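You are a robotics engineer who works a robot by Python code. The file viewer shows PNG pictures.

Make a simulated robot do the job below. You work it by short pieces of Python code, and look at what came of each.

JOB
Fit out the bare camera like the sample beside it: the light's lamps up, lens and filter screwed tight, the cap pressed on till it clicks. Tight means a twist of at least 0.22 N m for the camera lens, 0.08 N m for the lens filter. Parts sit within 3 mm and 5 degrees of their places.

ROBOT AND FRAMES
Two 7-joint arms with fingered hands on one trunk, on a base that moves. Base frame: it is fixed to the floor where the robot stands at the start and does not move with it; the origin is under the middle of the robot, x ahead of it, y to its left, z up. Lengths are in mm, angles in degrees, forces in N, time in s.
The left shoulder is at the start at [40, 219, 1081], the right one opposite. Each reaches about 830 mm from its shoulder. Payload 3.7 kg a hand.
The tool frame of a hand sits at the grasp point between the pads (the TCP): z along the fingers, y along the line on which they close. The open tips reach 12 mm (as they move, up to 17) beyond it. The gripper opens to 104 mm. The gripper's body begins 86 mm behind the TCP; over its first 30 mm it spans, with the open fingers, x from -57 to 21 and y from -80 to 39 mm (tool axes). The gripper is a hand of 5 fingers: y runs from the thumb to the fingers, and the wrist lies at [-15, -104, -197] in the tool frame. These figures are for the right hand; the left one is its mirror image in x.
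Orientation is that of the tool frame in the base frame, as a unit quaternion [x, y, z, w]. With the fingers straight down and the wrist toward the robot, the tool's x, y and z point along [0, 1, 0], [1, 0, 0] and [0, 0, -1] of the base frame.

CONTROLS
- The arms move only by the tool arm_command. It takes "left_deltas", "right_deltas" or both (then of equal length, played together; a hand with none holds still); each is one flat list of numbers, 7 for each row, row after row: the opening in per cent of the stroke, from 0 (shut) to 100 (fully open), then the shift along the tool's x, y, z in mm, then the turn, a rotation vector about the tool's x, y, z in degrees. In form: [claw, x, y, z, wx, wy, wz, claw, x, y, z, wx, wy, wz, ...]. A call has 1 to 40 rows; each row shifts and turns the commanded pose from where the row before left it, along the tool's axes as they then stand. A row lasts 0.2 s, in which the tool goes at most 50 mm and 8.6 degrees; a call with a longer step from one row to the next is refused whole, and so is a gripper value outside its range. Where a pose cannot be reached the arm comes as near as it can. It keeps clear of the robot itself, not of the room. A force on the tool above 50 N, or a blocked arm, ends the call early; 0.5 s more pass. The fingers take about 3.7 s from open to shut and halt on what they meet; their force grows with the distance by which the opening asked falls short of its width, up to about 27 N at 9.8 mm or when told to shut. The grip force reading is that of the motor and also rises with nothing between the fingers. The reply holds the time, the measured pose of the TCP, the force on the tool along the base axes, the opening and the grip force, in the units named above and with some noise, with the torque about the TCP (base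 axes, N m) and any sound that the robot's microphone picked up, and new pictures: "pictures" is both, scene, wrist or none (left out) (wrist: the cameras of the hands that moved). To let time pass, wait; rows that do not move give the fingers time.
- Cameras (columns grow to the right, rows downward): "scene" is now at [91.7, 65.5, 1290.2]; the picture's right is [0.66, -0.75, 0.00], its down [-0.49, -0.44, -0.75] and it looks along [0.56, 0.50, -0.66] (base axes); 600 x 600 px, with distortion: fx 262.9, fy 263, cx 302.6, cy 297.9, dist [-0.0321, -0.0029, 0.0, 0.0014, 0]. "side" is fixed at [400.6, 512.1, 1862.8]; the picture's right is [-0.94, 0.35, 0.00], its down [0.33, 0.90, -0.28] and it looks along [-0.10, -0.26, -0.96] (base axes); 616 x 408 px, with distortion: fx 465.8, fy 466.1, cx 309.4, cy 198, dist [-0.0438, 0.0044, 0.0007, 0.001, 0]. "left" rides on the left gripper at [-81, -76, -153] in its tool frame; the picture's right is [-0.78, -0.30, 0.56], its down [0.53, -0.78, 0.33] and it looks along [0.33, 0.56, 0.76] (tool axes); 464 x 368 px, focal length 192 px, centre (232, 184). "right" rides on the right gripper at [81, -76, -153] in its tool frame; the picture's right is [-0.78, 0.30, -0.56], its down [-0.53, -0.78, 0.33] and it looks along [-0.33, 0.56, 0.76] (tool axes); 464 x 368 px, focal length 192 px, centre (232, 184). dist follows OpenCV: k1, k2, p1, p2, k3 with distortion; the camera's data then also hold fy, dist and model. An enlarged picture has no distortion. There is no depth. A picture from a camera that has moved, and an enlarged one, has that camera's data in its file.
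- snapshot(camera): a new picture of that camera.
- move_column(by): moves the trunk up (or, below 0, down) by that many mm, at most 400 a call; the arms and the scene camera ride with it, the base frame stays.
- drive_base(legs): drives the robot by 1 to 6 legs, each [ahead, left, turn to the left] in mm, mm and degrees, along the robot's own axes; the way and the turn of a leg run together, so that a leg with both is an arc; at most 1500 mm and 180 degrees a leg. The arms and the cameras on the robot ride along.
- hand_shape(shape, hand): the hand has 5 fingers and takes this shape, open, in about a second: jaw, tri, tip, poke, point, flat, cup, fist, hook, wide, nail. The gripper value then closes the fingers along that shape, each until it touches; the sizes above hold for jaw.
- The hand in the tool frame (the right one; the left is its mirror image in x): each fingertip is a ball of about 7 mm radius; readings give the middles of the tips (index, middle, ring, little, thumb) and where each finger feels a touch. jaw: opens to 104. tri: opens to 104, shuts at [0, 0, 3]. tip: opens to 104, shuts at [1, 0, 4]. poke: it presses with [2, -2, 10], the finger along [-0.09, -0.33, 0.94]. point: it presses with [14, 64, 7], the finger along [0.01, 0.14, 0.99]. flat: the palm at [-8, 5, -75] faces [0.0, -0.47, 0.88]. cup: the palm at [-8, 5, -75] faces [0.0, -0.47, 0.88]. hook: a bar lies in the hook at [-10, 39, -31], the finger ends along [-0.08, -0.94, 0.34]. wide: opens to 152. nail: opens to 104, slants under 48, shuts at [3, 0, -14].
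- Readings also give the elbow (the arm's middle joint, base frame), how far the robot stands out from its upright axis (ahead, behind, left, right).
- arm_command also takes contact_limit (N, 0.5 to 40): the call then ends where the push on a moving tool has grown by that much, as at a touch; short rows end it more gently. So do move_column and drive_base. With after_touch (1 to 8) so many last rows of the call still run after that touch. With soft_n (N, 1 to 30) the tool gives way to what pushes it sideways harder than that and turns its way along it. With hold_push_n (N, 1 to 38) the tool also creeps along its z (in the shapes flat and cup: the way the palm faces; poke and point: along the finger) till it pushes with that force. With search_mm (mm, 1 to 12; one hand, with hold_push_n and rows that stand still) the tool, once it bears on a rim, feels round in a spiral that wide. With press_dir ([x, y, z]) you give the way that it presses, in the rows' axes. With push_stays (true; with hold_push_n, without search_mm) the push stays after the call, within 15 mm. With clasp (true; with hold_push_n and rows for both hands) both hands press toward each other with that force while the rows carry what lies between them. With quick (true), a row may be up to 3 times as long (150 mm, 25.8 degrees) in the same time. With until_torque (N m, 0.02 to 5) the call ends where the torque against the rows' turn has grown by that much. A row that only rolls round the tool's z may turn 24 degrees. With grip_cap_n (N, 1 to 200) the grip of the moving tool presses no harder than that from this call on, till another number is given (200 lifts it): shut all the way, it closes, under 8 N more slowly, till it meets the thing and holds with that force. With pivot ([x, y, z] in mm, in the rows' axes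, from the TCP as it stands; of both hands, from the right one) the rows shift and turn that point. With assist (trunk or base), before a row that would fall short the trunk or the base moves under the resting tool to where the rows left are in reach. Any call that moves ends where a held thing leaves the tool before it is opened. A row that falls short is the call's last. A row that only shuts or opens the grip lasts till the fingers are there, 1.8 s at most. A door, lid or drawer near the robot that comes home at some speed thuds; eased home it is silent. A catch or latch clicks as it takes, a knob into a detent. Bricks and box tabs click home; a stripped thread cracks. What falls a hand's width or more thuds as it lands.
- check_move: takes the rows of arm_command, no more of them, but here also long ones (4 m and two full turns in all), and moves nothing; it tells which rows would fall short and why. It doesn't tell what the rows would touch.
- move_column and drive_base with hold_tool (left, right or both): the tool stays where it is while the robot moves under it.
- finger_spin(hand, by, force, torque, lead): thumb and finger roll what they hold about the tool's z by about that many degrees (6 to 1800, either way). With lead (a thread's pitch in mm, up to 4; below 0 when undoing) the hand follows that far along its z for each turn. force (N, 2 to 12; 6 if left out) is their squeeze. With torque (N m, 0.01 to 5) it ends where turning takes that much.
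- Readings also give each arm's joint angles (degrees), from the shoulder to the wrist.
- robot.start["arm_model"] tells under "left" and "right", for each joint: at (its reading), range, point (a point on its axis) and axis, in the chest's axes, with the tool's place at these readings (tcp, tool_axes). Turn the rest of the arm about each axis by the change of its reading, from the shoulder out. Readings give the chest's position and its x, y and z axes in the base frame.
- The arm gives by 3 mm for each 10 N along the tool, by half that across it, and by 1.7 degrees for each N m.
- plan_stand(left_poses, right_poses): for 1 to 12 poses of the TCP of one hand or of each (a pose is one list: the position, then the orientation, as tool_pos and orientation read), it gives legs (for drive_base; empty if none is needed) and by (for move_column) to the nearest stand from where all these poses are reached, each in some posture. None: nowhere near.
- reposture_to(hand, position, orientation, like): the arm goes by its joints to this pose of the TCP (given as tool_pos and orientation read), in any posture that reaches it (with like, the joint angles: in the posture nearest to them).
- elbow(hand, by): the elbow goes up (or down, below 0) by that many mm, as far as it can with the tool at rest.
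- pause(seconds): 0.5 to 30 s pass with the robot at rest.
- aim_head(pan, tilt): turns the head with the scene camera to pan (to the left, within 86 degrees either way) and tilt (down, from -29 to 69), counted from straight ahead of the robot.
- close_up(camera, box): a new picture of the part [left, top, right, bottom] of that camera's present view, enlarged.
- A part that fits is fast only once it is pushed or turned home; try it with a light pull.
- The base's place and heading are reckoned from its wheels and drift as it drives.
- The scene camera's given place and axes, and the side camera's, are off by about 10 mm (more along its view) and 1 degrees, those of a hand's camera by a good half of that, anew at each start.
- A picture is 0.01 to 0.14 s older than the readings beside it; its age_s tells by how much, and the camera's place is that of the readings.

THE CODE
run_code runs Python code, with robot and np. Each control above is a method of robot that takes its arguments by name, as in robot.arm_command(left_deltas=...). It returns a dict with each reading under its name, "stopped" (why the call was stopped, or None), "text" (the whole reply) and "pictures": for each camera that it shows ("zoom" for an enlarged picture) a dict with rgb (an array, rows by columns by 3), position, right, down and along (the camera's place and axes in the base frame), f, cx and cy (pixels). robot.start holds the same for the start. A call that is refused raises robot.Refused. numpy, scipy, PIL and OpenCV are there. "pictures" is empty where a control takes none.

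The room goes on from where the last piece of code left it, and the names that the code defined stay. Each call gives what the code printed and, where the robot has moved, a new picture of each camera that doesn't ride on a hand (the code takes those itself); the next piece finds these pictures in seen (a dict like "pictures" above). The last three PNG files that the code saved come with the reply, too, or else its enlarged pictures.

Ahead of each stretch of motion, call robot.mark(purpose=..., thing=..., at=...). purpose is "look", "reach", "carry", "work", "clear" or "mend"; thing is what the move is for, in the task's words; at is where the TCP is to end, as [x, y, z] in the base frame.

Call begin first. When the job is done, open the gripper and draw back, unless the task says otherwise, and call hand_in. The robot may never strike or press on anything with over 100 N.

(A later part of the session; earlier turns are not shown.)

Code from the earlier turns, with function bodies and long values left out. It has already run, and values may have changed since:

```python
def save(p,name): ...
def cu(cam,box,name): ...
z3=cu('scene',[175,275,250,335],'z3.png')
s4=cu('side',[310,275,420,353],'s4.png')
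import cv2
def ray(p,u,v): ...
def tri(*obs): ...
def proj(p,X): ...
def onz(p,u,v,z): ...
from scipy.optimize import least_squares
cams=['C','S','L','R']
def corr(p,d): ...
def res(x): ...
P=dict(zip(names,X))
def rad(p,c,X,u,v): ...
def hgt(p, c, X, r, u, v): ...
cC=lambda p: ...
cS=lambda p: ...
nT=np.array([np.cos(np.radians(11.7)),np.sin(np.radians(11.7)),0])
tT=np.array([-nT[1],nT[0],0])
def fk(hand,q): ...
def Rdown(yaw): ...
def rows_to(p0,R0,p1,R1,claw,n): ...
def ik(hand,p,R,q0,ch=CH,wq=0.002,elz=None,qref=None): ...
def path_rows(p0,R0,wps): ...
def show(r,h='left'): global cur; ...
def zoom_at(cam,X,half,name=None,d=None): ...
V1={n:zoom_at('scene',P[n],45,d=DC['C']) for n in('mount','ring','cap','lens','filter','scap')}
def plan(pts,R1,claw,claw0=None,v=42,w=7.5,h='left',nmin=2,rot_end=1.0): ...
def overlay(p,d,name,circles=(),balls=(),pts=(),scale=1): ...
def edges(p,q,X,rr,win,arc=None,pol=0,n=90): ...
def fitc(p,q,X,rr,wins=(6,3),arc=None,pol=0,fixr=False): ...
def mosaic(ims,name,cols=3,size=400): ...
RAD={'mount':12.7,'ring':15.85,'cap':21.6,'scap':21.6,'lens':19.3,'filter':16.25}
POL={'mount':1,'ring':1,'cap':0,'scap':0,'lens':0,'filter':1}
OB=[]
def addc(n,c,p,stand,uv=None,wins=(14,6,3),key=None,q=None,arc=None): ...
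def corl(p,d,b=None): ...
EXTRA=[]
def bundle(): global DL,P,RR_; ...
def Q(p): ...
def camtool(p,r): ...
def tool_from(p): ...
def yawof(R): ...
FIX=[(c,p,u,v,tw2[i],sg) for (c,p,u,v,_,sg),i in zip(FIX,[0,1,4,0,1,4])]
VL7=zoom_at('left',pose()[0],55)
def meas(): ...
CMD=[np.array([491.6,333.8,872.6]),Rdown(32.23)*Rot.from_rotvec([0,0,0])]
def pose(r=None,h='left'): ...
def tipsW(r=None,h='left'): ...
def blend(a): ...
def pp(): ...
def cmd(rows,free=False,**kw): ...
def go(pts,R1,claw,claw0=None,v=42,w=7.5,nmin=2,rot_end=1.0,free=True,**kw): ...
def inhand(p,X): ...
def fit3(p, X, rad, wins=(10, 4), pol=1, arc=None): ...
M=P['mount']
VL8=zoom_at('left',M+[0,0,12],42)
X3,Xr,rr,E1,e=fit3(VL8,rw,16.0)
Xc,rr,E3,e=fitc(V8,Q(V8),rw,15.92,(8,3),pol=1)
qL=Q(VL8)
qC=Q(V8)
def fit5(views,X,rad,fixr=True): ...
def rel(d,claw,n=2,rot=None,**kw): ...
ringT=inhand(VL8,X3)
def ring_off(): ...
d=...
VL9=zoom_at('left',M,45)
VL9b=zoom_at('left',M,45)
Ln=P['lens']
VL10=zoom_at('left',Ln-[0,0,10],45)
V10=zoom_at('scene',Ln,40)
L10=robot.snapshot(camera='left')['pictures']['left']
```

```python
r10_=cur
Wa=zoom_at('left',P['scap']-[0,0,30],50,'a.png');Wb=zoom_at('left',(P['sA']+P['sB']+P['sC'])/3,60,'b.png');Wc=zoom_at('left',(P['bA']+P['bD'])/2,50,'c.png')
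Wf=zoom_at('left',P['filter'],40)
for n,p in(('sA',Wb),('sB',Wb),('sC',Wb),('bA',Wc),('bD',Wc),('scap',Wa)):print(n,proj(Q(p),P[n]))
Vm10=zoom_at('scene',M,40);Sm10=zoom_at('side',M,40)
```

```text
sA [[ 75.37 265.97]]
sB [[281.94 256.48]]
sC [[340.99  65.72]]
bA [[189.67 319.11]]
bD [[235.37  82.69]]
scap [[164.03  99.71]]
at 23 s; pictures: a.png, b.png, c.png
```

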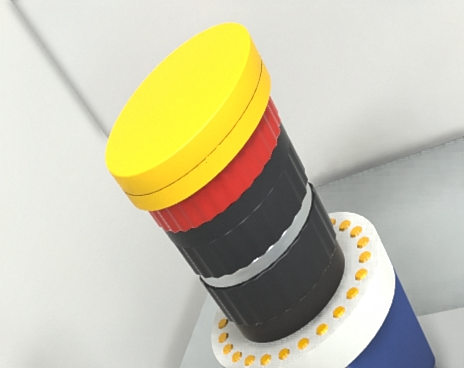

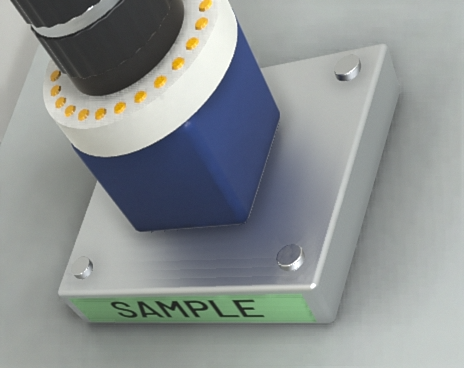

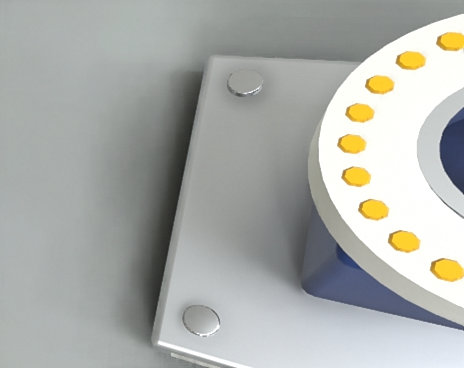

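```python
for n,p,u,v in(('sA',Wb,80.5,265.5),('sB',Wb,289,256),('sC',Wb,346.5,65.5),('bA',Wc,201.5,319.5),('bD',Wc,245,81.5),('bC',VL8,411.5,71)):OB.append(dict(n=n,c='L',p=p,u=u,v=v,s=None,stand=1))
ims=[]
addc('scap','L',Wa,1,uv=(176,98),q=Q(Wa),wins=(6,4,3))
POL['lens']=1
addc('lens','L',VL10,1,uv=(217,189),q=Q(VL10),wins=(8,4,3),arc=[(75,285)])
s4['cam']='side';z3['cam']='scene'
addc('lens','S',s4,0,q=Q(s4),wins=(4,3,3),arc=[(75,285)])
addc('lens','C',V1['lens'],1,q=Q(V1['lens']),wins=(5,3,3),arc=[(80,280)])
addc('filter','L',Wf,1,q=Q(Wf),wins=(12,4,3),arc=[(-60,170)])
addc('filter','C',V10,1,q=Q(V10),wins=(6,4,3))
addc('mount','C',Vm10,1,q=Q(Vm10),wins=(4,3,3))
mosaic(ims,'a.png')
def bundle():
    global P,DL,RR_,SH
    names=list(dict.fromkeys(o['n'] for o in OB));rn=list(dict.fromkeys(o['n'] for o in OB if o['s']))
    key=lambda p:tuple(np.round(p['position']/3).tolist())
    shots=list(dict.fromkeys(key(o['p']) for o in OB if o['c']=='L'))
    n1=27+3*len(names);n2=n1+len(rn)
    def res(x):
        D=x[:24].reshape(4,6);b=x[24:27];X=x[27:n1].reshape(-1,3);rr=x[n1:n2];S=x[n2:].reshape(-1,6);r=[];cache={}
        def qq(c,p,stand):
            if id(p) not in cache:
                d=D[cams.index(c)]+(S[shots.index(key(p))] if c=='L' else 0)
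                cache[id(p)]=corl(p,d,b if(stand==0 and c!='S')else None)
            return cache[id(p)]
        for o in OB:
            q=qq(o['c'],o['p'],o['stand']);Xi=X[names.index(o['n'])]
            dist=np.linalg.norm(Xi-q['position']);sg=(0.15+dist*0.0004)*(3 if o['n'][0]=='t' else 1)
            r+=list((proj(q,Xi)[0]-[o['u'],o['v']])*dist/q['f']/sg)
            if o['s']:r.append((o['s']*dist-rr[rn.index(o['n'])])/(0.09 if 'cap' not in o['n'] else .2))
        for c,p,u,v,Xi,sg in FIX:
            q=corl(p,D[cams.index(c)]);r+=list((proj(q,Xi)[0]-[u,v])*np.linalg.norm(Xi-q['position'])/q['f']/(sg*(1 if c=='L' else 2)))
        for i,s in enumerate([1,1,.55,.55]):r+=list(D[i,:3]/(np.array([6,6,10])*s))+list(D[i,3:]/(0.7*s))
        r+=list(b/[1.5,1.5,.15])+list((S/[.7,.7,.7,.15,.15,.15]).ravel())
        zb=X[[names.index(n) for n in('bA','bB','bC','bD','sA','sB','sC')],2];r+=list((zb-zb.mean())/0.2)
        zb=X[[names.index(n) for n in('tBR','tFL','tFR')],2];r+=list((zb-zb.mean())/1)
        for n,k,val,sg in EXTRA:r.append((X[names.index(n),k]-val)/sg)
        return np.array(r)
    s=least_squares(res,np.r_[np.ravel([DL[c] for c in cams]),0,0,0,np.array([P[n] for n in names]).ravel(),[RAD.get(n,15) for n in rn],np.zeros(6*len(shots))],max_nfev=6)
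    sd=np.sqrt(np.diag(np.linalg.inv(s.jac.T@s.jac)))
    DL=dict(zip(cams,s.x[:24].reshape(4,6)));P.update(zip(names,s.x[27:n1].reshape(-1,3)));RR_=dict(zip(rn,s.x[n1:n2].round(2).tolist()))
    print(s.cost,len(s.fun),DL,s.x[24:27],RR_);print(s.x[n2:].reshape(-1,6))
    for i,n in enumerate(names):
        if n[1].islower() or n=='tFL':print(n,P[n],sd[27+3*i:30+3*i])
bundle()
print('lens by this shot',fit3(VL10,P['lens'],RR_['lens'],arc=[(75,285)])[:3])
```

```text
scap L 1 [ 456.03  527.14 1003.68] 21.58 0.12
lens L 1 [291.98 456.97 907.07] 19.32 0.02
lens S 0 [290.84 459.48 907.07] 19.45 0.03
lens C 1 [290.68 459.67 907.07] 19.5 0.04
filter L 1 [265.29 563.65 877.36] 16.12 0.15
filter C 1 [262.77 564.48 877.36] 16.56 0.07
mount C 1 [378.78 321.48 943.35] 12.73 0.04
63.21560818067737 274 {'C': array([ 0.78,  6.94,  4.8 , -0.55, -0.15,  0.58]), 'S': array([ 2.22, -0.04, -2.46,  0.21,  0.4 ,  0.66]), 'L': array([ 0.14, -3.48, -2.85, -0.05,  0.35, -0.39]), 'R': array([-3.81,  1.64, 12.1 , -0.51, -0.08,  0.04])} [-0.   -0.6   0.07] {'mount': 12.74, 'scap': 22.08, 'filter': 16.51, 'ring': 15.9, 'cap': 21.92, 'ring3': 15.93, 'lens': 19.47}
[[ 0.82 -0.34  0.11  0.   -0.04  0.  ]
 [ 0.04  0.01  0.13 -0.04 -0.01 -0.03]
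 [ 0.14 -0.35  0.11  0.07  0.03 -0.02]
 [-0.03  0.21  0.1  -0.03 -0.01  0.  ]
 [-0.64  0.45 -0.05 -0.07 -0.1   0.02]
 [-1.11 -0.22  0.01  0.05  0.01 -0.05]
 [ 0.48 -0.15 -0.11  0.03  0.1  -0.01]]
mount [380.06 321.56 942.38] [0.73 0.72 1.09]
scap [ 458.37  531.93 1002.71] [0.86 1.12 0.99]
lens [291.78 459.77 905.92] [0.69 0.89 1.17]
filter [264.57 565.99 875.83] [0.84 1.15 1.26]
ring [582.64 346.   872.32] [1.   0.92 1.19]
cap [644.05 151.83 869.69] [1.47 0.9  1.39]
tFL [168.85 612.54 858.55] [1.34 1.93 1.83]
ring3 [491.44 333.91 872.14] [1.02 1.06 1.36]
lens by this shot (array([291.87, 458.58, 905.07]), array([291.98, 458.08, 905.92]), np.float64(19.380612452226693))
at 23 s; pictures: a.png
```

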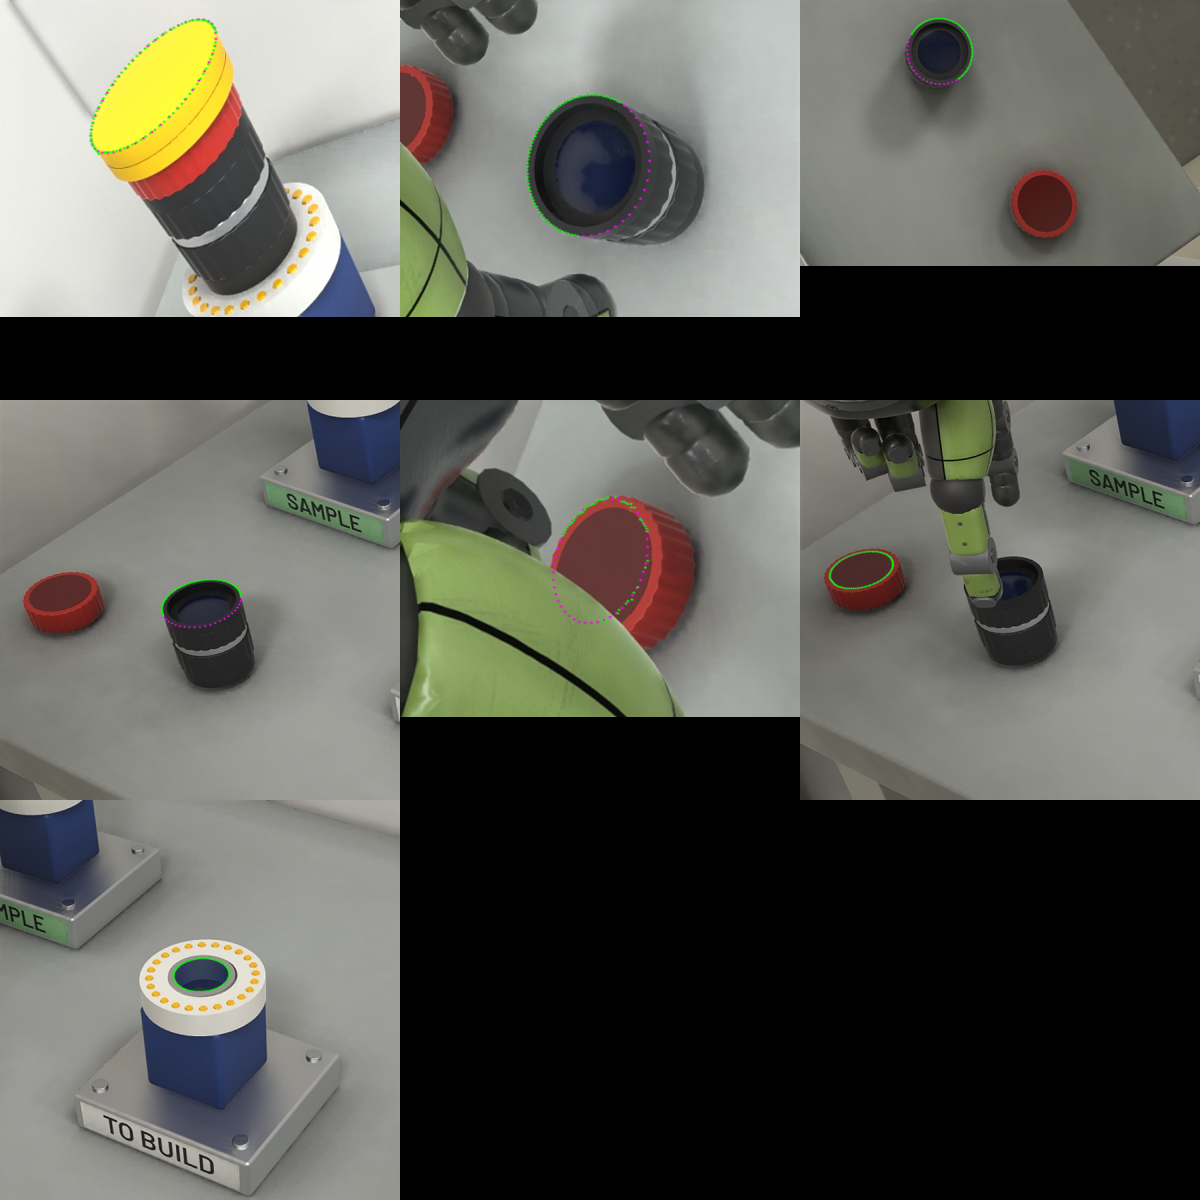

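```python
OB=[o for o in OB if o['p'] is not Wf];bundle();M=P['mount']
robot.mark(purpose='reach',thing='camera lens',at=[292.2,459.2,886.5])
go([[292.2,459.2,920],[292.2,459.2,886.5]],Rdown(55),54,v=14)
VL11=zoom_at('left',Ln-[0,0,10],45)
X3,X,rr,E,e=fit3(VL11,P['lens'],19.47,arc=[(80,280)]);print(X3,X,e,inhand(VL11,X3))
if e<.08 and np.linalg.norm(X-P['lens'])<3:
    cmd([[0,0,0,0,0,0,0]],grip_cap_n=20)
VL12=zoom_at('left',Ln-[0,0,10],45);V12=zoom_at('scene',Ln,40,'b.png')
X3,X,rr,E,e=fit3(VL12,P['lens'],19.47,arc=[(80,280)]);print(X3,X,e,inhand(VL12,X3))
overlay(VL12,Q,'a.png',pts=E,scale=2);
```

```text
38.67003517896539 271 {'C': array([ 0.94,  6.5 ,  4.5 , -0.59, -0.15,  0.51]), 'S': array([ 2.43,  1.29, -1.93,  0.3 ,  0.37,  0.58]), 'L': array([ 0.19, -3.38, -2.9 , -0.02,  0.34, -0.38]), 'R': array([-3.67,  1.62, 11.97, -0.47, -0.05, -0.01])} [-0.14 -0.39  0.05] {'mount': 12.74, 'scap': 22.06, 'filter': 16.54, 'ring': 15.9, 'cap': 21.92, 'ring3': 15.93, 'lens': 19.46}
[[ 0.79 -0.31  0.1  -0.01 -0.02 -0.04]
 [ 0.04  0.03  0.12 -0.05 -0.01 -0.06]
 [ 0.15 -0.32  0.08  0.07  0.03 -0.02]
 [ 0.01  0.18  0.09 -0.02 -0.    0.  ]
 [-0.62  0.41 -0.07 -0.06 -0.09  0.02]
 [-1.09 -0.22  0.1   0.07 -0.02  0.03]
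 [ 0.49 -0.17 -0.12  0.03  0.11 -0.01]]
mount [380.05 321.44 942.45] [0.73 0.72 1.09]
scap [ 458.21  531.56 1002.85] [0.86 1.12 0.99]
lens [291.71 459.61 906.06] [0.69 0.89 1.17]
filter [263.59 563.85 876.6 ] [0.87 1.2  1.29]
ring [582.55 345.88 872.49] [1.   0.92 1.19]
cap [644.08 151.76 870.  ] [1.48 0.9  1.39]
tFL [168.57 611.6  858.86] [1.34 1.93 1.83]
ring3 [491.47 333.81 872.14] [1.03 1.07 1.36]
t 24.6 stop: None | pos [292.4, 460.6, 886.1] yaw 54.6 lean [-0.11  0.03] F [-0.7, 0.7, 0.0] T [0.0, 0.0, 0.02] w 55.5 g 0.2
  q [28.5, 119.8, -48.0, 125.8, 60.9, -55.8, 91.0] elbow [-40.7, 423.1, 1216.0] chest [-23.4, -75.2, 1081.6]
  tips [[-8.5, 34.7, 4.9], [9.5, 34.7, 3.8], [25.7, -7.7, -55.3], [36.2, -8.1, -61.1], [0.9, -35.3, 2.8]]
   left joints allow a turn about the tool's z of : [30.0, -50.0]
   aim [292.2, 459.2, 886.5] yaw 55.0 lean [-0.0, -0.0]   meas [292.1, 460.1, 886.1] yaw 54.7 lean [-0.03, 0.05]
[292.03 460.45 904.05] [292.4  458.83 906.06] 0.02732687322630767 [  0.39   0.85 -17.95]
t 26.5 stop: None | pos [291.5, 458.7, 887.5] yaw 54.6 lean [0.03 0.11] F [-0.6, -0.5, -0.5] T [-0.01, -0.03, -0.01] w 29.7 g 20.3
  q [28.4, 119.7, -47.9, 125.9, 60.7, -55.9, 91.1] elbow [-40.7, 423.1, 1216.0] chest [-23.5, -75.3, 1081.6]
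  tips [[-8.8, 21.0, 3.7], [8.9, 22.1, 2.7], [24.8, -7.3, -61.7], [36.0, -7.7, -67.5], [0.2, -25.4, 3.3]]
   left_mean force : [-0.08, 0.25, 0.08]
   left_touch : [[-8.0, 16.9, 3.3], [7.4, 17.0, 3.0], None, None, [0.8, -19.7, 2.9]]
   left joints allow a turn about the tool's z of : [30.0, -50.0]
   aim [292.2, 459.5, 886.4] yaw 54.9 lean [-0.01, 0.02]   meas [291.2, 459.7, 887.2] yaw 54.7 lean [0.08, 0.1]
[290.5  461.04 906.39] [290.43 461.31 906.06] 0.05904392795597779 [  0.55   0.13 -19.47]
at 26 s; pictures: scene, side, b.png, a.png
```

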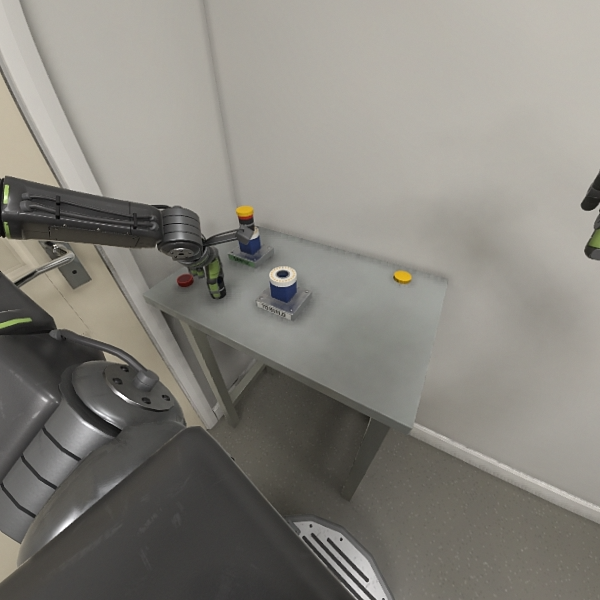

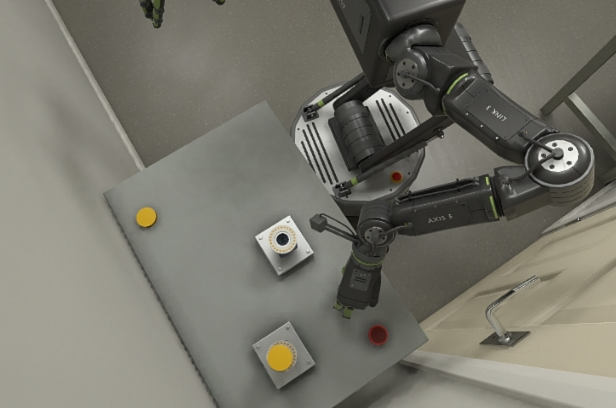

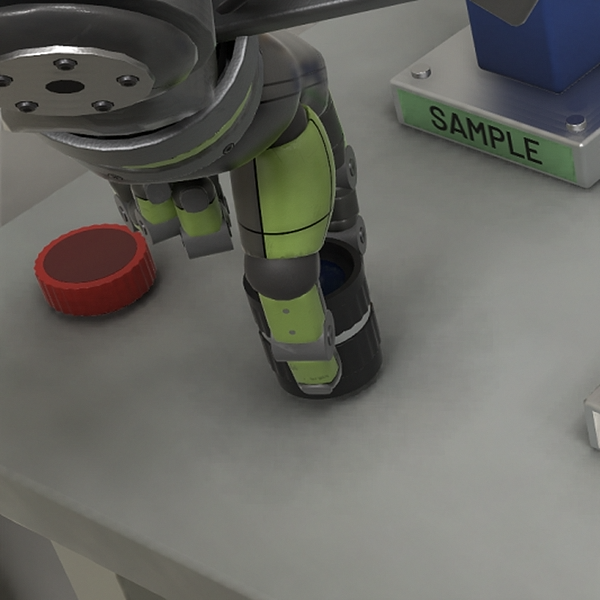

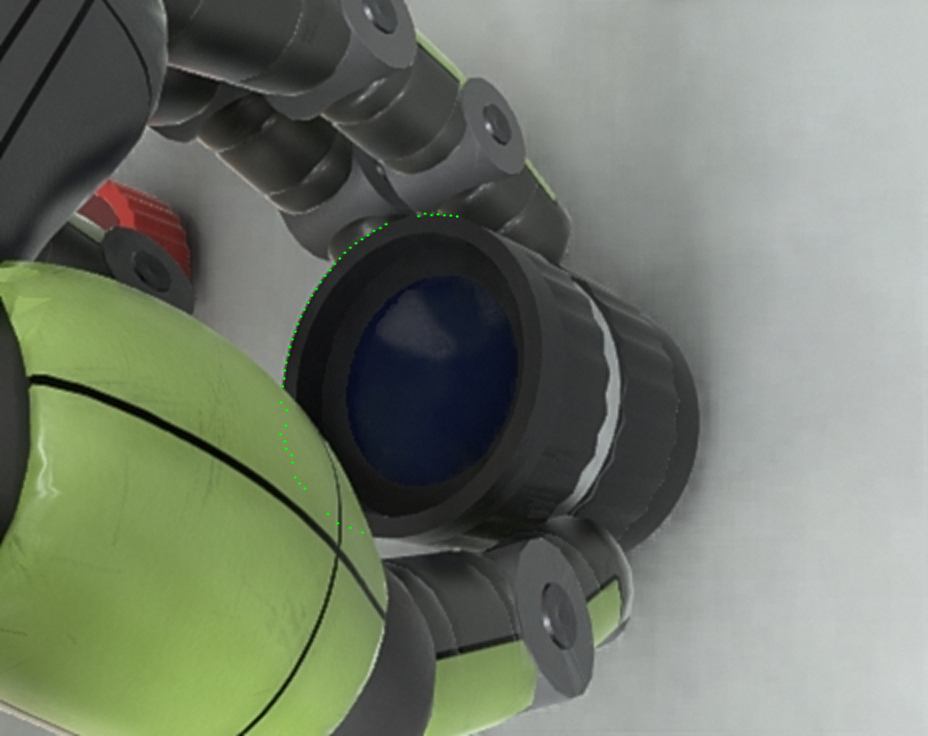

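```python
p0,R0=pose()
for y0 in(100,120,140):
    wps=[([p0[0],p0[1],990],Rdown(70),0,2),([M[0],M[1],985],Rdown(y0),0,3),([M[0],M[1],966],Rdown(y0),0,1)]+[([M[0],M[1],966],Rdown(y),0,1) for y in range(y0-20,-221,-20)]
    print(y0,robot.check_move(left_deltas=path_rows(p0,R0,wps))['text'][:400])
q=np.array(cur['left_joint angles']);ch=np.array(cur['chest position']);prev=(p0,55)
for p,yaw in[([p0[0],p0[1],990],70)]+[([M[0],M[1],966],y) for y in range(120,-200,-30)]:
    for s in np.linspace(0,1,4)[1:]:
        q,e,el,w=ik('left',prev[0]+(np.array(p)-prev[0])*s,Rdown(prev[1]+(yaw-prev[1])*s),q,ch=ch,wq=0.01)
    prev=(np.array(p),yaw)
    print(yaw,q.round(),round(e,1),'elbow',el.round(),'n,t',round(el@nT),round(el@tT),'wrist',w.round())
```

```text
100 left hand would fall short: row 21, 22 (row 21: joint 6, 7 at its end (1 is at the shoulder); short by 1.0 mm and 7.0 degrees; another posture of the arm reaches the last pose; with assist the robot looks for a place from which the rows are in reach)
left fingertips at the last pose, as now bent (base frame): [[370.0, 342.0, 962.0], [358.0, 329.0, 963.0], [370.0, 298.0, 1028.0], [364.0, 289.0, 103
120 left hand would fall short: row 22, 23 (row 22: joint 6, 7 at its end (1 is at the shoulder); short by 1.0 mm and 6.0 degrees; another posture of the arm reaches the last pose; with assist the robot looks for a place from which the rows are in reach)
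left fingertips at the last pose, as now bent (base frame): [[370.0, 342.0, 962.0], [358.0, 329.0, 963.0], [370.0, 298.0, 1028.0], [364.0, 289.0, 103
140 left hand would fall short: row 23, 24 (row 23: joint 6, 7 at its end (1 is at the shoulder); short by 1.0 mm and 6.0 degrees; another posture of the arm reaches the last pose; with assist the robot looks for a place from which the rows are in reach)
left fingertips at the last pose, as now bent (base frame): [[370.0, 342.0, 962.0], [358.0, 329.0, 963.0], [370.0, 298.0, 1028.0], [364.0, 289.0, 103
70 [ 25. 125. -28. 121.  80. -74.  92.] 0.0 elbow [ -42.  408. 1247.] n,t 42 408 wrist [ 242.  367. 1187.]
120 [-32. 146.  17. 101. 114. -91. 149.] 0.0 elbow [ 175.  314. 1298.] n,t 235 272 wrist [ 419.  224. 1163.]
90 [-24. 140.  16. 114.  98. -82. 132.] 0.0 elbow [ 136.  340. 1301.] n,t 202 305 wrist [ 365.  217. 1163.]
60 [-14. 131.  11. 124.  83. -73. 110.] 0.0 elbow [  86.  379. 1282.] n,t 162 354 wrist [ 315.  239. 1163.]
30 [  1. 119.  -1. 126.  77. -60.  78.] 0.0 elbow [  33.  418. 1239.] n,t 117 403 wrist [ 282.  282. 1163.]
0 [ 17. 111. -14. 121.  90. -50.  32.] 0.0 elbow [   3.  439. 1194.] n,t 92 430 wrist [ 276.  336. 1163.]
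-30 [ 25. 100. -17. 111. 110. -59. -15.] 0.0 elbow [  13.  456. 1134.] n,t 105 443 wrist [ 297.  387. 1163.]
-60 [ 39.  78. -16.  97. 110. -89. -43.] 0.0 elbow [  76.  451. 1041.] n,t 166 427 wrist [ 341.  419. 1163.]
-90 [  54.   65.  -22.   84.  110. -112.  -67.] 0.0 elbow [ 141.  427. 1016.] n,t 225 389 wrist [ 395.  426. 1163.]
-120 [  93.   66.  -79.   75.  125. -114.  -99.] 0.0 elbow [ 160.  425. 1095.] n,t 243 384 wrist [ 445.  404. 1163.]
-150 [ 122.   55. -127.   72.  135. -114. -135.] 0.0 elbow [ 186.  394. 1176.] n,t 262 348 wrist [ 478.  361. 1163.]
-180 [ 129.   47. -141.   77.  130. -114. -164.] 0.0 elbow [ 201.  365. 1213.] n,t 271 317 wrist [ 484.  307. 1163.]
at 26 s; pictures: scene, side
```

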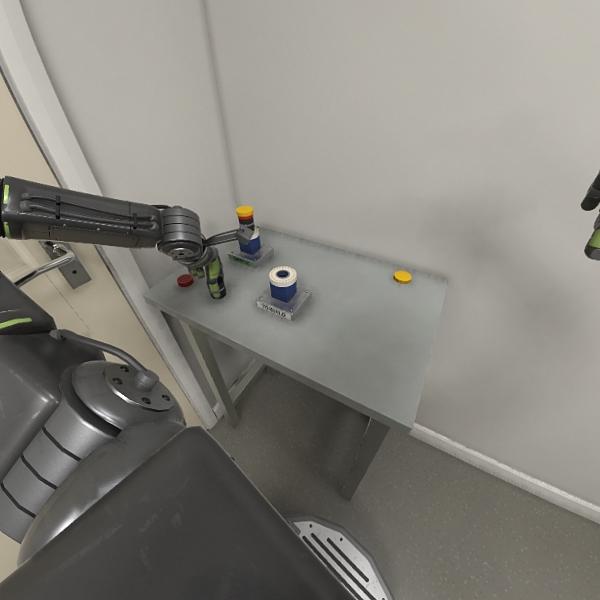

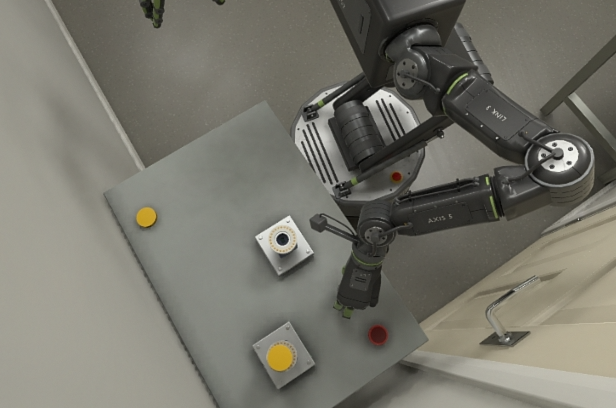

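```python
robot.mark(purpose='carry',thing='camera lens',at=[float(M[0]),float(M[1]),966])
p0,R0=pose()
go([[p0[0],p0[1],985],[p0[0],p0[1],1015],[M[0],M[1],1025],[M[0],M[1],988]],Rdown(125),0,v=35,w=8)
VL13=zoom_at('left',M+[0,0,30],48);V13=zoom_at('scene',M+[0,0,30],40)
t,R=meas();cs=[(M,12.74),(t+R.apply([0,0,-19]),19.47),(t+R.apply([0,0,21]),19.47),(t+R.apply([0,0,28]),12.4)]
overlay(VL13,Q,'a.png',circles=cs,scale=2);overlay(V13,Q,'b.png',circles=cs,scale=1.6);
```

```text
t 29.3 stop: None | pos [382.0, 321.6, 988.3] yaw 125.0 lean [-0.29  0.15] F [0.3, 0.0, -1.2] T [0.01, -0.02, 0.01] w 29.2 g 20.0
  q [-33.5, 141.7, 24.4, 97.4, 113.6, -101.1, 152.4] elbow [175.3, 331.2, 1283.3] chest [-21.7, -76.7, 1082.2]
  tips [[-8.8, 21.0, 3.7], [8.6, 21.4, 3.1], [24.9, -4.0, -64.4], [37.0, -5.8, -70.6], [0.2, -25.4, 3.3]]
   left_touch : [[-7.9, 17.3, 3.8], [7.7, 16.9, 3.6], None, None, [-0.9, -19.9, 3.6]]
   left joints allow a turn about the tool's z of : [310.0, -30.0]
   aim [380.0, 321.4, 988.0] yaw 125.0 lean [0.0, 0.0]   meas [381.3, 321.7, 989.2] yaw 125.0 lean [-0.27, 0.15]
at 29 s; pictures: scene, side, a.png, b.png
```

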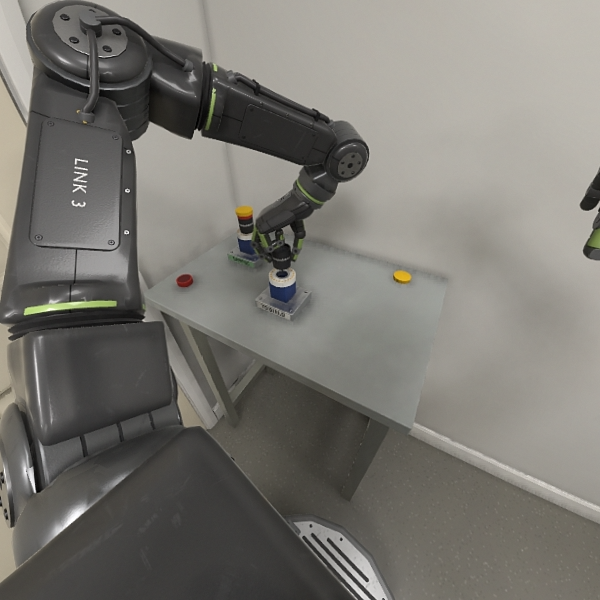

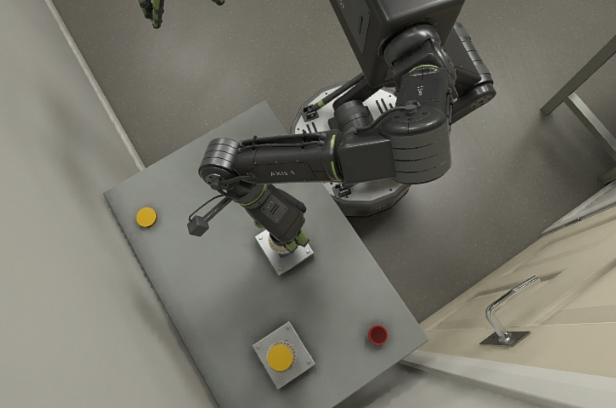

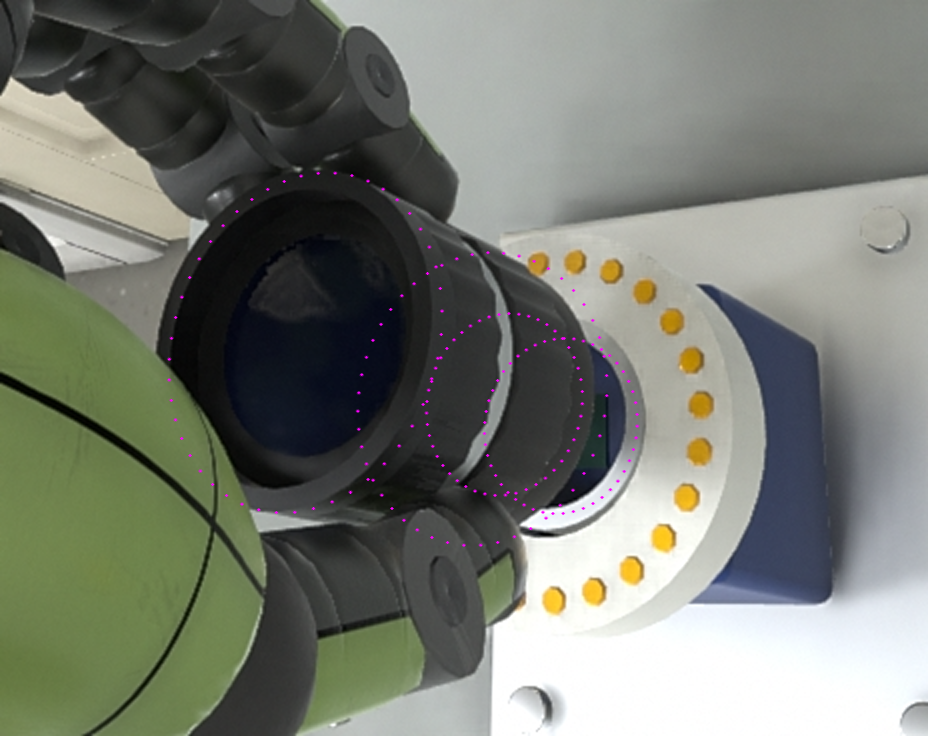

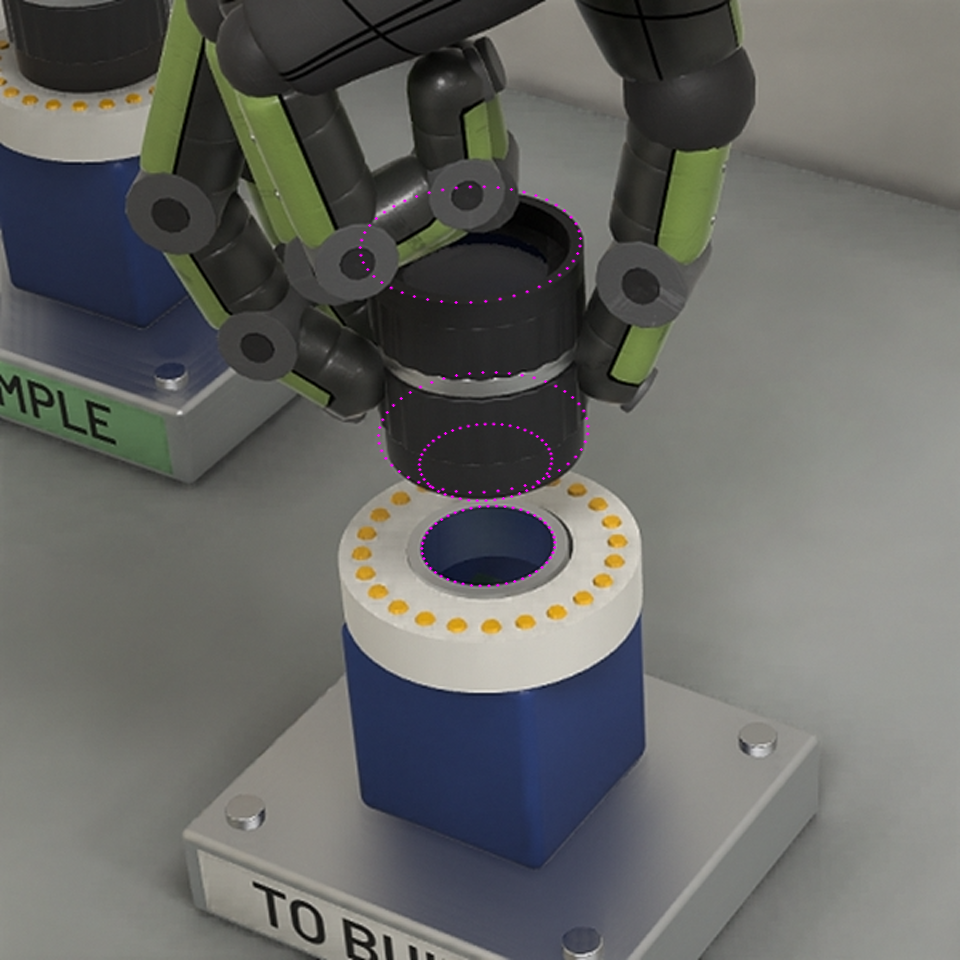

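```python
def gam(p,g=.5):
    q=dict(p);q['rgb']=(255*(p['rgb']/255.)**g).astype(np.uint8);return q
def shifted(q,d):
    q=dict(q);q['position']=q['position']+d;return q
# lens shape from the pictures of it on the table
ims=[];views=[]
for p in(VL10,V1['lens'],z3):
    q=Q(p);Xt,rr,E,e=fitc(p,q,P['lens'],19.47,(8,3),pol=1,arc=[(80,280)],fixr=True);q=shifted(q,P['lens']-Xt)
    Xb,rb,E2,e=fitc(p,q,P['lens']-[0,0,41],18.5,(8,4,3),pol=1,arc=[(-70,70)]);print('bottom',Xb-P['lens'],rb,e)
    Xi,ri,E3,e=fitc(gam(p),q,P['lens'],16.7,(4,3),pol=1);print('  inner',Xi-P['lens'],ri,e)
    views.append((q,E2));ims.append(overlay(gam(p),None,None,pts=np.r_[E,E2,E3]))
def f(x):return np.concatenate([[np.linalg.norm(onz(q,u,v,P['lens'][2]-x[0])[:2]-P['lens'][:2])-x[1] for u,v in E] for q,E in views])
sb=least_squares(f,[41,18.5],loss='cauchy',f_scale=.1);print('body length, radius',sb.x);HB,RB=sb.x
qL=Q(VL13);qC=Q(V13)
XmL,rr,E1,e=fitc(VL13,qL,M+[-2,0,0],12.74,(8,3),pol=1,arc=[(-75,75)],fixr=True);print('L mount',XmL-M,e)
for n in('bA','bB','bC','bD'):print(n,proj(qL,P[n])*2)
print('bolts',onz(qL,883/2,228/2,P['bC'][2])-P['bC'],onz(qL,527/2,708/2,P['bC'][2])-P['bA'])
XmC,rr,E2,e=fitc(V13,qC,M,12.74,(4,3),pol=1,fixr=True);print('C mount',XmC-M,e)
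qL=shifted(qL,M-XmL);qC=shifted(qC,M-XmC)
top=np.array([M[0],M[1],1008.]);bot=top-[0,0,HB]
a,_,EtL,e=fitc(gam(VL13),qL,top,16.7,(8,4,3),pol=1,fixr=True);print('L top',a,e)
b,_,EtC,e=fitc(gam(V13),qC,top,16.7,(7,4,3),pol=1,fixr=True,arc=[(-40,140)]);print('C top',b,e)
a,_,EbL,e=fitc(gam(VL13),qL,bot,RB,(8,4,3),pol=0,fixr=True,arc=[(-65,60)]);print('L bot',a,e)
b,_,EbC,e=fitc(V13,qC,bot,RB,(8,4,3),pol=1,fixr=True,arc=[(-80,80)]);print('C bot',b,e)
def fitX(views,X,rad):
    def f(x):return np.concatenate([[np.linalg.norm(onz(q,u,v,x[2])[:2]-x[:2])-rad for u,v in E] for q,E in views])
    s=least_squares(f,X,loss='cauchy',f_scale=.15);return s.x,float(np.median(np.abs(s.fun)))
print('top',fitX([(qL,EtL),(qC,EtC)],top,16.7),'bot',fitX([(qL,EbL),(qC,EbC)],bot,RB),'M',M)
ims+=[overlay(gam(VL13),None,None,pts=np.r_[E1,EtL,EbL]),overlay(gam(V13),None,None,pts=np.r_[E2,EtC,EbC])]
mosaic(ims,'a.png',size=520)
```

```text
bottom [ -0.09  -0.33 -41.  ] 18.12888187799076 0.033759076025241086
  inner [0.   0.11 0.  ] 16.98411688764706 0.021014043417121542
bottom [ -0.13  -3.74 -41.  ] 17.881933000263167 0.29939005142171027
  inner [ 0.02 -0.01  0.  ] 17.057263016100507 0.05496918143899876
bottom [ -0.35  -0.72 -41.  ] 18.33691992811419 0.008294049125252556
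  inner [0.   0.01 0.  ] 17.04376564591004 0.009512401814959048
body length, radius [42.06 18.09]
L mount [-1.94  0.45  0.  ] 0.02057767817880496
bA [[537.49 274.9 ]]
bB [[536.12 710.47]]
bC [[932.53 729.97]]
bD [[887.66 231.88]]
bolts [-17.41  78.63   0.  ] [ 14.37 -77.96   0.  ]
C mount [-0.1   0.19  0.  ] 0.02800241048117158
L top [ 381.26  321.94 1008.  ] 0.19531736003409605
C top [ 381.43  320.18 1008.  ] 0.043661139278388106
L bot [381.78 321.01 965.94] 0.05998282330353888
C bot [381.32 320.84 965.94] 0.06114119840308874
top (array([ 380.55,  321.87, 1007.5 ]), 0.4954652512383966) bot (array([381.62, 321.08, 965.66]), 0.05903185832322144) M [380.05 321.44 942.45]
at 29 s; pictures: a.png
```

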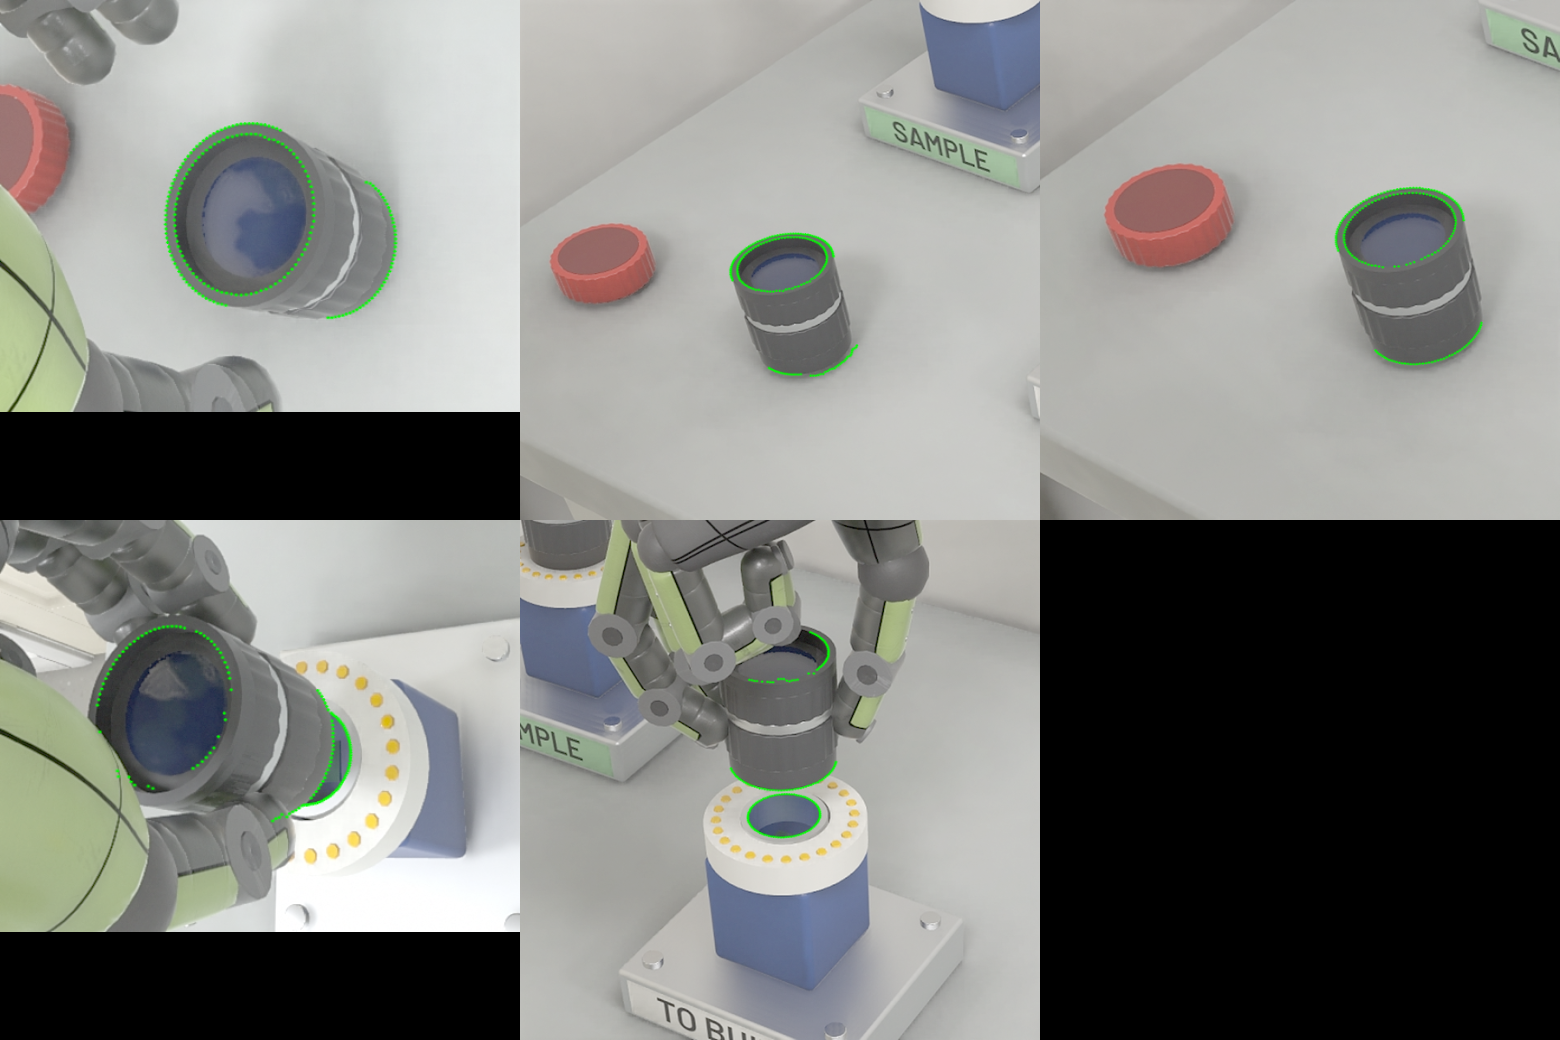

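```python
top=np.array([382.5,321,1007.7])
a,_,EtL,e=fitc(gam(VL13),qL,top,17.02,(6,4,3),pol=1,fixr=True);print('L top',a,e)
b,_,EtC,e=fitc(gam(V13),qC,top,17.02,(6,4,3),pol=1,fixr=True,arc=[(0,140)]);print('C top',b,e)
top,e=fitX([(qL,EtL),(qC,EtC)],top,17.02);bot,e2=fitX([(qL,EbL),(qC,EbC)],bot,RB)
print(top,e,bot,e2,'tilt',np.degrees((top-bot)[:2]/42),fit5([(qL,EtL)],top,17.02))
t,R=tool_from(VL13);t=t+(M-XmL);print('in hand',R.inv().apply(top-t),R.inv().apply(bot-t))
mosaic([overlay(gam(VL13),None,None,pts=np.r_[E1,EtL,EbL]),overlay(gam(V13),None,None,pts=np.r_[E2,EtC,EbC])],'a.png',2,600)
```

```text
L top [ 381.67  321.31 1007.7 ] 0.11353576834489054
C top [ 381.53  320.78 1007.7 ] 0.05742482406111904
[ 381.68  321.13 1007.6 ] 0.16175879667184745 [381.62 321.08 965.66] 0.05903185832322144 tilt [0.07 0.07] (array([ 382.63,  321.2 , 1009.17,    0.24,   -1.21,   17.02]), 0.05352373378441477)
in hand [  0.88   0.5  -17.55] [ 0.86  0.3  24.38]
at 29 s; pictures: a.png
```

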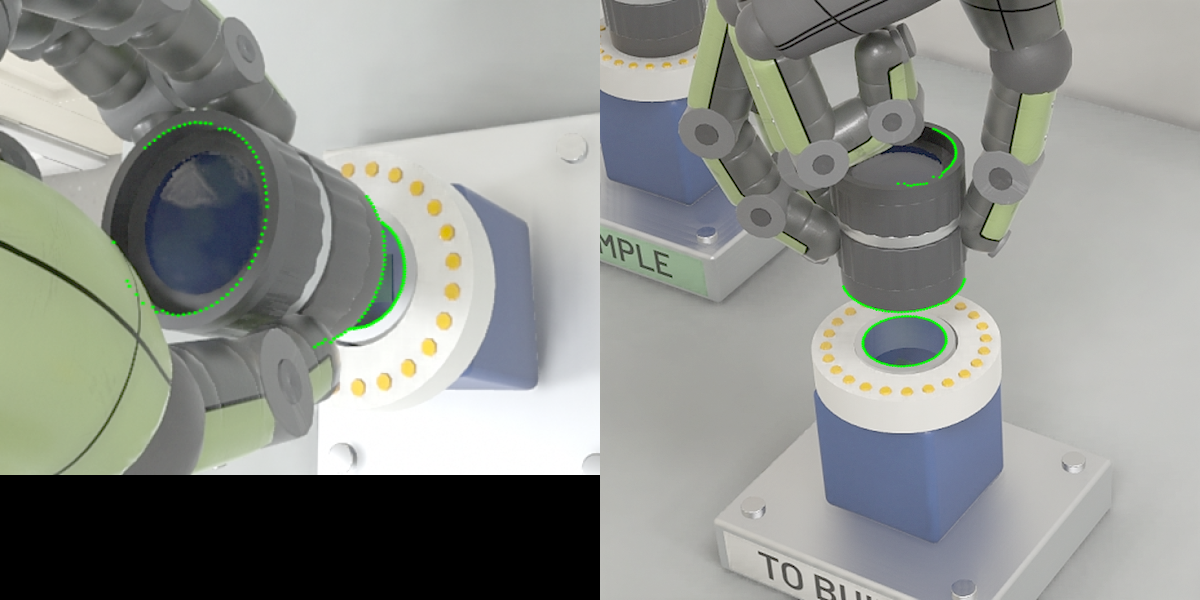

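```python
def leds(p,q):
    hsv=cv2.cvtColor(np.ascontiguousarray(p['rgb']).astype(np.uint8),cv2.COLOR_RGB2HSV)
    m=((hsv[...,0]>12)&(hsv[...,0]<32)&(hsv[...,1]>110)&(hsv[...,2]>80)).astype(np.uint8)
    n,lab,stt,cen=cv2.connectedComponentsWithStats(m)
    B=np.array([onz(q,*c,M[2]+.7)[:2] for c in cen[1:]]);A=stt[1:,4]
    ok=(np.abs(np.linalg.norm(B-M[:2],axis=1)-24.3)<5)&(A>15);med=np.median(A[ok]);ok&=(A>.72*med)&(A<1.5*med)
    return B[ok]
LED0=leds(Vm10,shifted(Q(Vm10),M-fitc(Vm10,Q(Vm10),M,12.74,(4,3),pol=1)[0]))
def ledshift(p,q,ref=None):
    ref=LED0 if ref is None else ref
    B=leds(p,q);c=least_squares(lambda x:np.linalg.norm(B-x,axis=1)-RL,CL,loss='cauchy',f_scale=.2).x;d=CL-c
    for i in range(3):
        Dm=ref[None]-(B+d)[:,None];j=np.linalg.norm(Dm,axis=2).argmin(1);dd=ref[j]-B;d=np.median(dd,axis=0)
    return np.r_[d,0],len(B),float(np.median(np.abs(dd-d)))
CL=LED0.mean(0);RL=np.linalg.norm(LED0-CL,axis=1).mean();print(len(LED0),CL,RL)
print(ledshift(VL13,qL),ledshift(V13,qC))
BL=ledshift(VL13,qL)[0];BC=ledshift(V13,qC)[0]
def views_now(zc,half=46):
    pl=zoom_at('left',M+[0,0,zc],half);pc=zoom_at('scene',M+[0,0,zc],40)
    dl=ledshift(pl,Q(pl));dc=ledshift(pc,Q(pc));print('  ref',dl,dc)
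    return pl,shifted(Q(pl),dl[0]-BL),pc,shifted(Q(pc),dc[0]-BC)
def lens_now(zb):
    pl,ql,pc,qc=views_now(25);b0=np.array([M[0],M[1],zb]);t0=b0+[0,0,42]
    _,_,E1,_=fitc(gam(pl),ql,b0,RB,(8,4,3),pol=1,fixr=True,arc=[(-60,60)])
    _,_,E2,_=fitc(pc,qc,b0,RB,(8,4,3),pol=1,fixr=True,arc=[(-80,80)])
    b,e=fitX([(ql,E1),(qc,E2)],b0,RB);t0=b+[0,0,42]
    _,_,E3,_=fitc(gam(pl),ql,t0,17.02,(6,4,3),pol=1,fixr=True)
    _,_,E4,_=fitc(gam(pc),qc,t0,17.02,(6,4,3),pol=1,fixr=True,arc=[(0,140)])
    t,e2=fitX([(ql,E3),(qc,E4)],t0,17.02)
    print('  foot-M',b-M,round(e,2),'top-M',t-M,round(e2,2))
    mosaic([overlay(gam(pl),None,None,pts=np.r_[E1,E3]),overlay(gam(pc),None,None,pts=np.r_[E2,E4])],'a.png',2,700)
    return b-M
rel([-1.6,0.35,-15],0,4)
d=lens_now(950.6)
```

```text
24 [379.24 319.96] 24.37479259267479
(array([-1.27, -0.62,  0.  ]), 13, 0.11377414476072545) (array([-0.01,  0.02,  0.  ]), 19, 0.03732274875792996)
t 30.4 stop: None | pos [379.1, 320.7, 973.5] yaw 124.9 lean [-0.25  0.04] F [0.2, 0.2, -1.1] T [0.0, -0.01, 0.0] w 29.1 g 19.9
  q [-34.6, 141.3, 23.9, 98.9, 112.9, -99.3, 153.8] elbow [174.9, 332.8, 1278.0] chest [-21.9, -76.6, 1082.2]
  tips [[-8.8, 21.0, 3.7], [8.6, 21.4, 3.1], [24.6, -3.2, -65.1], [37.0, -5.8, -70.6], [0.2, -25.4, 3.3]]
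   left_touch : [[-7.3, 16.4, 3.3], [7.0, 16.8, 2.8], None, None, [-0.9, -20.1, 3.2]]
   left joints allow a turn about the tool's z of : [110.0, -30.0]
   aim [378.9, 321.9, 973.4] yaw 125.0 lean [-0.1, 0.05]   meas [379.0, 320.4, 973.0] yaw 125.0 lean [-0.26, 0.07]
  ref (array([-1.15,  0.29,  0.  ]), 11, 0.03293908939951962) (array([ 0.18, -0.05,  0.  ]), 17, 0.028977808648249948)
  foot-M [0.89 0.77 6.55] 0.18 top-M [ 0.95  0.61 49.1 ] 0.12
at 30 s; pictures: scene, side, a.png
```

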